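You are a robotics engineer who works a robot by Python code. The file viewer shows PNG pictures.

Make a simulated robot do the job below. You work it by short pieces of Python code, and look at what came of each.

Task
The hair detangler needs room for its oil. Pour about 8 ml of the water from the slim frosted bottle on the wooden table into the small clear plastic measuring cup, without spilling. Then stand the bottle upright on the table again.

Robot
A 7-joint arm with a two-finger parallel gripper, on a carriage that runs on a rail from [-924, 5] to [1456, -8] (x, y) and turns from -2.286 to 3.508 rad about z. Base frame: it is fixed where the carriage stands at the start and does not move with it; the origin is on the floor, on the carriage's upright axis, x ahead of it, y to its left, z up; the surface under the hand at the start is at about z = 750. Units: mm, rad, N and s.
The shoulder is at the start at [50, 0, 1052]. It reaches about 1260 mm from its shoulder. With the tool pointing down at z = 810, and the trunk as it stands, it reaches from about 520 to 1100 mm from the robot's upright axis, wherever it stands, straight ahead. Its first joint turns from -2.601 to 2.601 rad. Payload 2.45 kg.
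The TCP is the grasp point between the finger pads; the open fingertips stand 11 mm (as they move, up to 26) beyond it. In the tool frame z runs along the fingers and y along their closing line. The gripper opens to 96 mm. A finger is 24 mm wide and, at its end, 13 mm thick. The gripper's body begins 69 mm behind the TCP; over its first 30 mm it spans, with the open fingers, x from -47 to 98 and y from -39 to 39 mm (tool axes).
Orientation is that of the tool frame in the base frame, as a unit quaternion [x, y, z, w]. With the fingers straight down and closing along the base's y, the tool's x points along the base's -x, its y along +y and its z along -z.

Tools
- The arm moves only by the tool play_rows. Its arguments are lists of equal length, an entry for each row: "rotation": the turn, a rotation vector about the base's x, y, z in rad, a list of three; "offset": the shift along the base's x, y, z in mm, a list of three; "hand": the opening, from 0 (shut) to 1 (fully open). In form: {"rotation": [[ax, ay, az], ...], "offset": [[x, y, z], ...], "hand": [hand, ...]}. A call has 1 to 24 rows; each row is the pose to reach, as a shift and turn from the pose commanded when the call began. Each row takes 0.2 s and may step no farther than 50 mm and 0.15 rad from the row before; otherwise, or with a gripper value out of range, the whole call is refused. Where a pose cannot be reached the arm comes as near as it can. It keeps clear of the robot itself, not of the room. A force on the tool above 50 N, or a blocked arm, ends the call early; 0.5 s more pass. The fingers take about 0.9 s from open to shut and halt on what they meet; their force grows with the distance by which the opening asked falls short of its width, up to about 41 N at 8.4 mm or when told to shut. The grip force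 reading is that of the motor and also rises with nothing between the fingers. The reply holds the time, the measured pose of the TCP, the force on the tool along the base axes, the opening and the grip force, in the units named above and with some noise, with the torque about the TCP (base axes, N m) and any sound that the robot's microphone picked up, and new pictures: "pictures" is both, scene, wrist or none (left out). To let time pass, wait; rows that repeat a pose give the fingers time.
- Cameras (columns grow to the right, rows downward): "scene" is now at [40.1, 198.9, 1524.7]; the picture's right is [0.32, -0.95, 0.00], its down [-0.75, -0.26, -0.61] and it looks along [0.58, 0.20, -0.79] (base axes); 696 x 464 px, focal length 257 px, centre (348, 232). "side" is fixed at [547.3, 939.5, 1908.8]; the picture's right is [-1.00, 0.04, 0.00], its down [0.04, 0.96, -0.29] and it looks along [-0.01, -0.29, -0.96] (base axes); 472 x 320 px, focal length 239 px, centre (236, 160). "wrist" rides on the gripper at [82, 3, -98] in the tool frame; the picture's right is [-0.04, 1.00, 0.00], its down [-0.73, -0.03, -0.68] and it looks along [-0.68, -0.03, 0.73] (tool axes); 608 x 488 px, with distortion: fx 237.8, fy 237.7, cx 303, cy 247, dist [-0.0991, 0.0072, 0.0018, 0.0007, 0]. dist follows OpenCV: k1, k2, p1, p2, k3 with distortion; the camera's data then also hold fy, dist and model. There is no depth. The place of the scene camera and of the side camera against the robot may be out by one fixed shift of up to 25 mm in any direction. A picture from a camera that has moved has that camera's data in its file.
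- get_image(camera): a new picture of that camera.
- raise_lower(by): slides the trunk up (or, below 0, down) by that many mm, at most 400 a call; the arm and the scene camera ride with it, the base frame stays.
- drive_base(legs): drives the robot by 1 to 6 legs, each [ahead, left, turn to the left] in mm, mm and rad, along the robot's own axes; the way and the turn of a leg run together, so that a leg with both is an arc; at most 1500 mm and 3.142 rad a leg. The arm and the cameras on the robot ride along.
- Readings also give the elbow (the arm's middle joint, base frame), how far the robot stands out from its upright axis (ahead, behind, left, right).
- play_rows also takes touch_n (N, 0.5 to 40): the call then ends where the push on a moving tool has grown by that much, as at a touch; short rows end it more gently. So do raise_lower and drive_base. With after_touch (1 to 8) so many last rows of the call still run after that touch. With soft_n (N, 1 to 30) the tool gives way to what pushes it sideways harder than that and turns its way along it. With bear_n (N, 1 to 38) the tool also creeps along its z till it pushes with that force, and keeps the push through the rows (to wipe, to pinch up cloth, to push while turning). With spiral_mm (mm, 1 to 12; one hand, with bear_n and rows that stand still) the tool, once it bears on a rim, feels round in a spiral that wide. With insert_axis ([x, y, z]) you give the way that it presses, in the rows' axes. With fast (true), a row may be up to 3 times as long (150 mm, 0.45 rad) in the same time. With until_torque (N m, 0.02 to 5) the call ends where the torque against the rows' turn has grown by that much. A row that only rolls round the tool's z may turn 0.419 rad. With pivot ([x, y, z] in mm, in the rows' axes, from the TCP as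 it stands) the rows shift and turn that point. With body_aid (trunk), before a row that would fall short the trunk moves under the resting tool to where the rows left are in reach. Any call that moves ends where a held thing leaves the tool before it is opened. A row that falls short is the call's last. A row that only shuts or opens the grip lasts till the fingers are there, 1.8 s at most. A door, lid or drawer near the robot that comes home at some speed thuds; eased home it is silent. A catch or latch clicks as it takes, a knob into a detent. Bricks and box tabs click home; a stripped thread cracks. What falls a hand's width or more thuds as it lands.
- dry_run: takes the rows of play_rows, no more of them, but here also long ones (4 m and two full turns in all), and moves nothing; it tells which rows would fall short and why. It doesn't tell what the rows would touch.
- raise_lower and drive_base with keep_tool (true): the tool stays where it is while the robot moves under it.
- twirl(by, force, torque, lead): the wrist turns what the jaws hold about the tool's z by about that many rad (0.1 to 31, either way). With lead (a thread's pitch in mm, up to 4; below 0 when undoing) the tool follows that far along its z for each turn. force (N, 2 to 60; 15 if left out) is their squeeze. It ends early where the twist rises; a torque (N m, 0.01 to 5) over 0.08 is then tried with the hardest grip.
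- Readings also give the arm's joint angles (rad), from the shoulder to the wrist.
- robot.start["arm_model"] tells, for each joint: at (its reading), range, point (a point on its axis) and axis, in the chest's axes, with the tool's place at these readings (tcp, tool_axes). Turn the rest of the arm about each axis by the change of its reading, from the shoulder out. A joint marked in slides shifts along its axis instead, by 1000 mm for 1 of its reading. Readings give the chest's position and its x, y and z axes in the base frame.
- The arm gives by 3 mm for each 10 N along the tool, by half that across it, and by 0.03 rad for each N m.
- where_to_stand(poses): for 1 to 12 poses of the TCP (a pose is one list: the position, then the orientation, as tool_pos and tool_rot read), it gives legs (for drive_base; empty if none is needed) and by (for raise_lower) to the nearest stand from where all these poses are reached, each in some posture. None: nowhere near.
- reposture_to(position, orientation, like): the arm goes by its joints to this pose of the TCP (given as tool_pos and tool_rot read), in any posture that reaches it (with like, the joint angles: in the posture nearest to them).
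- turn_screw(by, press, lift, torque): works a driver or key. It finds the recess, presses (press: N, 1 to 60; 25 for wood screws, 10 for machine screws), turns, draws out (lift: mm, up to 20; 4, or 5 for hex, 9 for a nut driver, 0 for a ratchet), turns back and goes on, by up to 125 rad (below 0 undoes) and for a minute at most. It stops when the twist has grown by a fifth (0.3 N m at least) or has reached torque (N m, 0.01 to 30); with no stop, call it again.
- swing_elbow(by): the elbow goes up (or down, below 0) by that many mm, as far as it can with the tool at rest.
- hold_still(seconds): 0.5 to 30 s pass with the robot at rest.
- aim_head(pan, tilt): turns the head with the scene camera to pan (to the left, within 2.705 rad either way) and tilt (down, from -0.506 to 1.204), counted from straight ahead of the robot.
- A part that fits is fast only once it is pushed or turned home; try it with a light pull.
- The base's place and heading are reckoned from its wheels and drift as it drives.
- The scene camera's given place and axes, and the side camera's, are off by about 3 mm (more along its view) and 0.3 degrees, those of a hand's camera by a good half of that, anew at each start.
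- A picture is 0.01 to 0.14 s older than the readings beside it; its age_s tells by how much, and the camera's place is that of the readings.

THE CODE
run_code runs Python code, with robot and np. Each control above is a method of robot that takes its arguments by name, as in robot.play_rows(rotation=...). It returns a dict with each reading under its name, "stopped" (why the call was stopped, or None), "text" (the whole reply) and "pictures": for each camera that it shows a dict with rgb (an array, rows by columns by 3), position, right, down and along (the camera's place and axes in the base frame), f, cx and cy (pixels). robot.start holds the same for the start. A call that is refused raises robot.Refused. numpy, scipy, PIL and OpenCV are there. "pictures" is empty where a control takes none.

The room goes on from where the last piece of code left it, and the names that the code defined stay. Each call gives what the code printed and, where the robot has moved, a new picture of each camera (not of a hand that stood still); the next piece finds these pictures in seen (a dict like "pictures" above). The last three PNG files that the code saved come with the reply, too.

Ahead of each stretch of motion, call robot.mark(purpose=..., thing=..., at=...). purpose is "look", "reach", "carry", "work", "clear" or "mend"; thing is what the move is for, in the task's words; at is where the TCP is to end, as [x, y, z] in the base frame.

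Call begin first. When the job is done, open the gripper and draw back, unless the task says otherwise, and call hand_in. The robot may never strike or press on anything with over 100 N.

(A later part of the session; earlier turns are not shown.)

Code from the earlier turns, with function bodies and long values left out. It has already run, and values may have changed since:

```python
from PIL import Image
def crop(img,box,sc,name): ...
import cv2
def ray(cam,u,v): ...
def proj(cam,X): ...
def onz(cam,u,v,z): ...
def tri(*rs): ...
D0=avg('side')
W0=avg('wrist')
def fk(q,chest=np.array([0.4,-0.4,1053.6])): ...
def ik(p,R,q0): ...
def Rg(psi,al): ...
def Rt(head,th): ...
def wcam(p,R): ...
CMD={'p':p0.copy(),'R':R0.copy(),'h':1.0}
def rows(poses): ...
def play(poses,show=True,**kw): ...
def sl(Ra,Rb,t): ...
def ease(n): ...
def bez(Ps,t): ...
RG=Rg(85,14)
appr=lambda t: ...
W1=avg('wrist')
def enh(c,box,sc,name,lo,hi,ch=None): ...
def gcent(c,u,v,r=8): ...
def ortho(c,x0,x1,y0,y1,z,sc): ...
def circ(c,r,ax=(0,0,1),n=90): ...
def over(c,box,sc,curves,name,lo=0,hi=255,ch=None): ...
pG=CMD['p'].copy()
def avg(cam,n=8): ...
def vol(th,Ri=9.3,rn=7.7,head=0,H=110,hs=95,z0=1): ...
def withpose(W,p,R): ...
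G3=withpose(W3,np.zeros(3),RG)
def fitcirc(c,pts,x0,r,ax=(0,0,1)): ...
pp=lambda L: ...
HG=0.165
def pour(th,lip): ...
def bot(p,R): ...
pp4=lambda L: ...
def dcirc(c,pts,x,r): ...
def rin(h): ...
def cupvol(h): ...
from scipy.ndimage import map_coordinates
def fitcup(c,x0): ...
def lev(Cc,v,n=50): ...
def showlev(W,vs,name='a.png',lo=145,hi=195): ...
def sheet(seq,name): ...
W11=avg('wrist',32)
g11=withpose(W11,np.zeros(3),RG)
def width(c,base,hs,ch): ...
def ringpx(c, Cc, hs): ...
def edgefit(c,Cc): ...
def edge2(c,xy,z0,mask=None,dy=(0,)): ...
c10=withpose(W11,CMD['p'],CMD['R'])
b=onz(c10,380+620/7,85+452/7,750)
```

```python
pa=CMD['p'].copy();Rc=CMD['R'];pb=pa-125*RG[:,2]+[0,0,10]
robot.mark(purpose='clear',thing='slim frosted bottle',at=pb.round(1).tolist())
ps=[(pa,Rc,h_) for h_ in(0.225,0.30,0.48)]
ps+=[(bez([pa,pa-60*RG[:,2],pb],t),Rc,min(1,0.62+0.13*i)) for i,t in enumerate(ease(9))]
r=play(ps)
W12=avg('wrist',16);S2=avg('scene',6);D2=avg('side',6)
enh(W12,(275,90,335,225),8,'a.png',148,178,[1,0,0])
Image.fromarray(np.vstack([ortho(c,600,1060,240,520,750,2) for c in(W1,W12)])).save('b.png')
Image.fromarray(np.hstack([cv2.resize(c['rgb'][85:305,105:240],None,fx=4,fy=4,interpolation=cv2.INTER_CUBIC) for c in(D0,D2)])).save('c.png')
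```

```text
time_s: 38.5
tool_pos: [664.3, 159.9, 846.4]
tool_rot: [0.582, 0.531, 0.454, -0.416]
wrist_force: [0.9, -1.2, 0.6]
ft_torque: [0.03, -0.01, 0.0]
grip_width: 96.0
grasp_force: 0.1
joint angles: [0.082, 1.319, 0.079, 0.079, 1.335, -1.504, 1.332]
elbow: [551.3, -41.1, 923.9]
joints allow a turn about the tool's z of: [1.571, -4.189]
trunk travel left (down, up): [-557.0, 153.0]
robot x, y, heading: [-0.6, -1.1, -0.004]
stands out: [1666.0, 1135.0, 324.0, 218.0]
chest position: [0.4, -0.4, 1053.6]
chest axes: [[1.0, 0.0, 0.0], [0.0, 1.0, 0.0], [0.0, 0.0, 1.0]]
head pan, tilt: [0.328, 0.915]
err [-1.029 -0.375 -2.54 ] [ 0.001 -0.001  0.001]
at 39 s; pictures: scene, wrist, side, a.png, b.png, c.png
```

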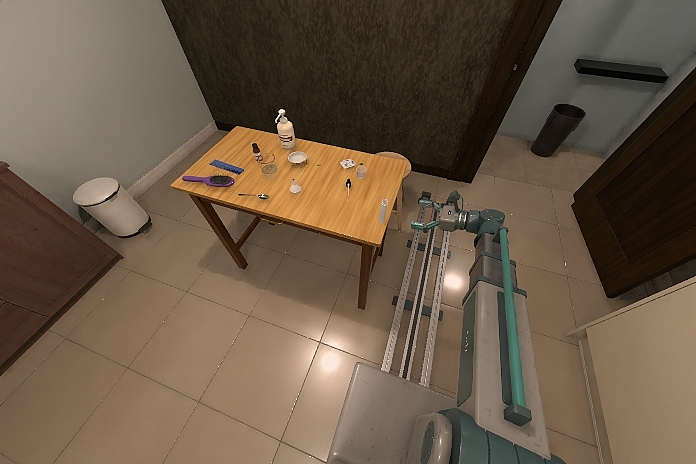

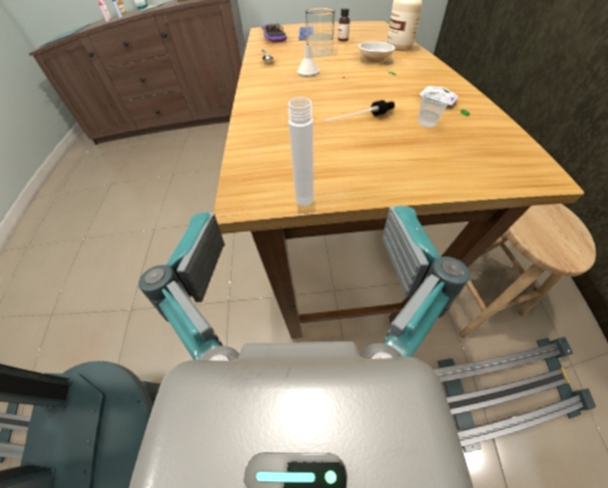

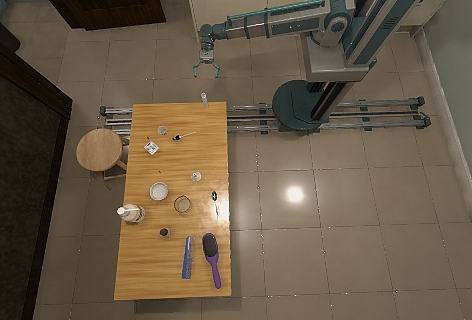

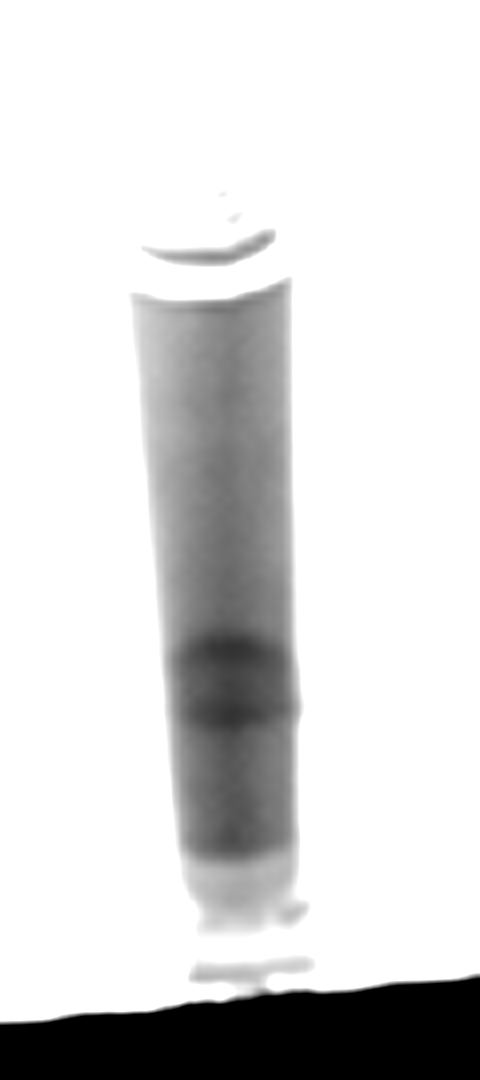

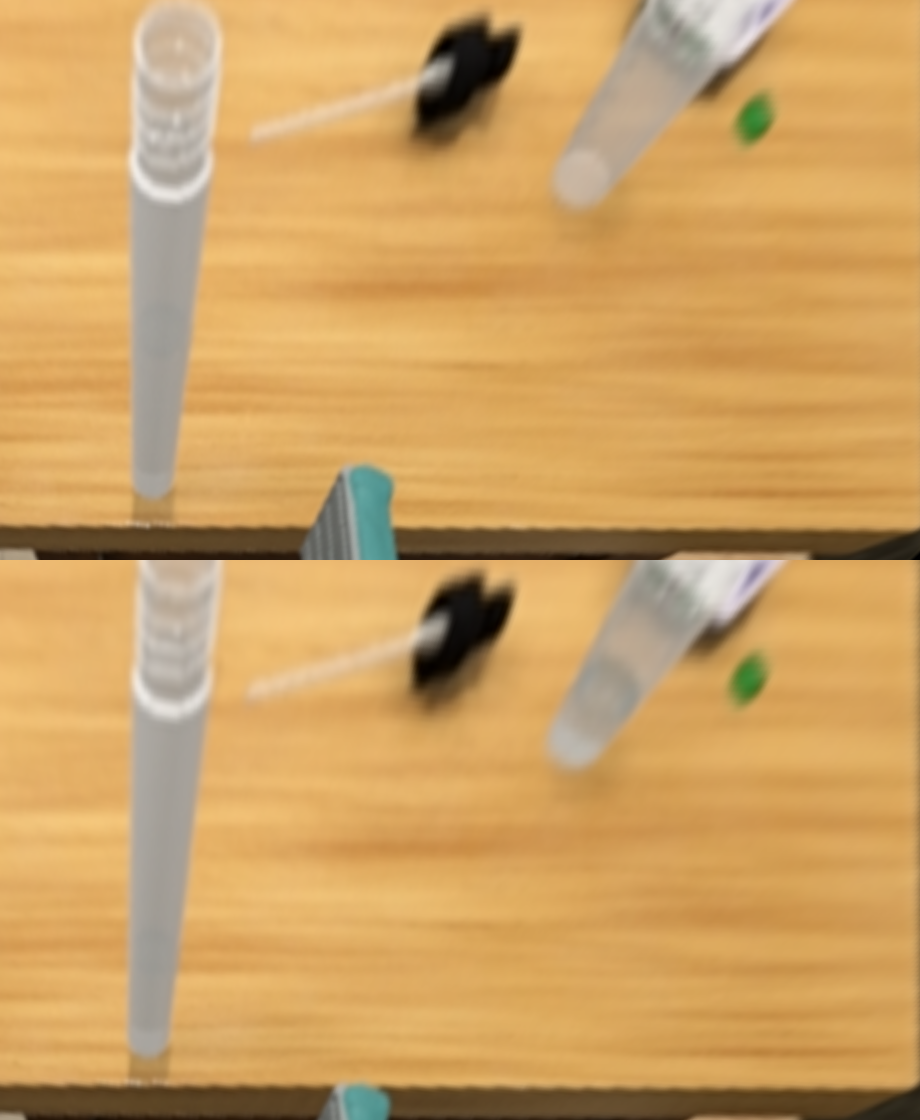

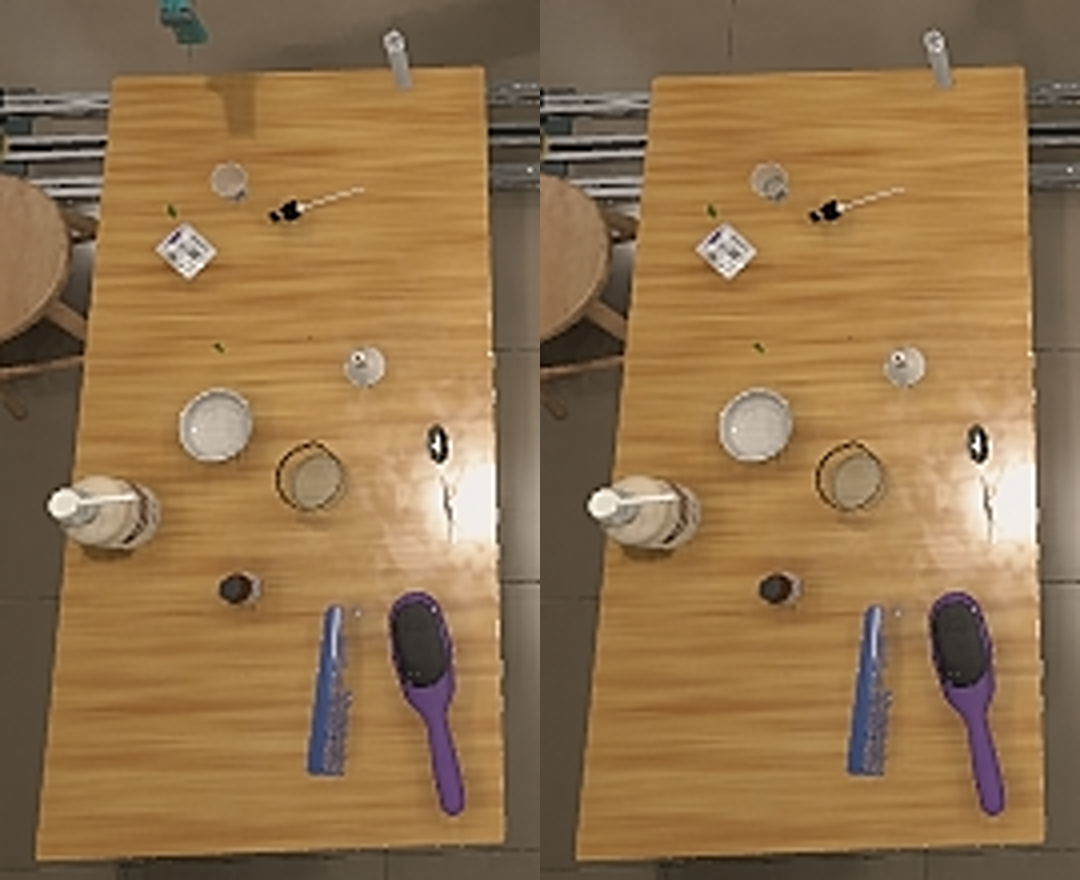

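Request:
hand_in()

```text
Handed in.
```

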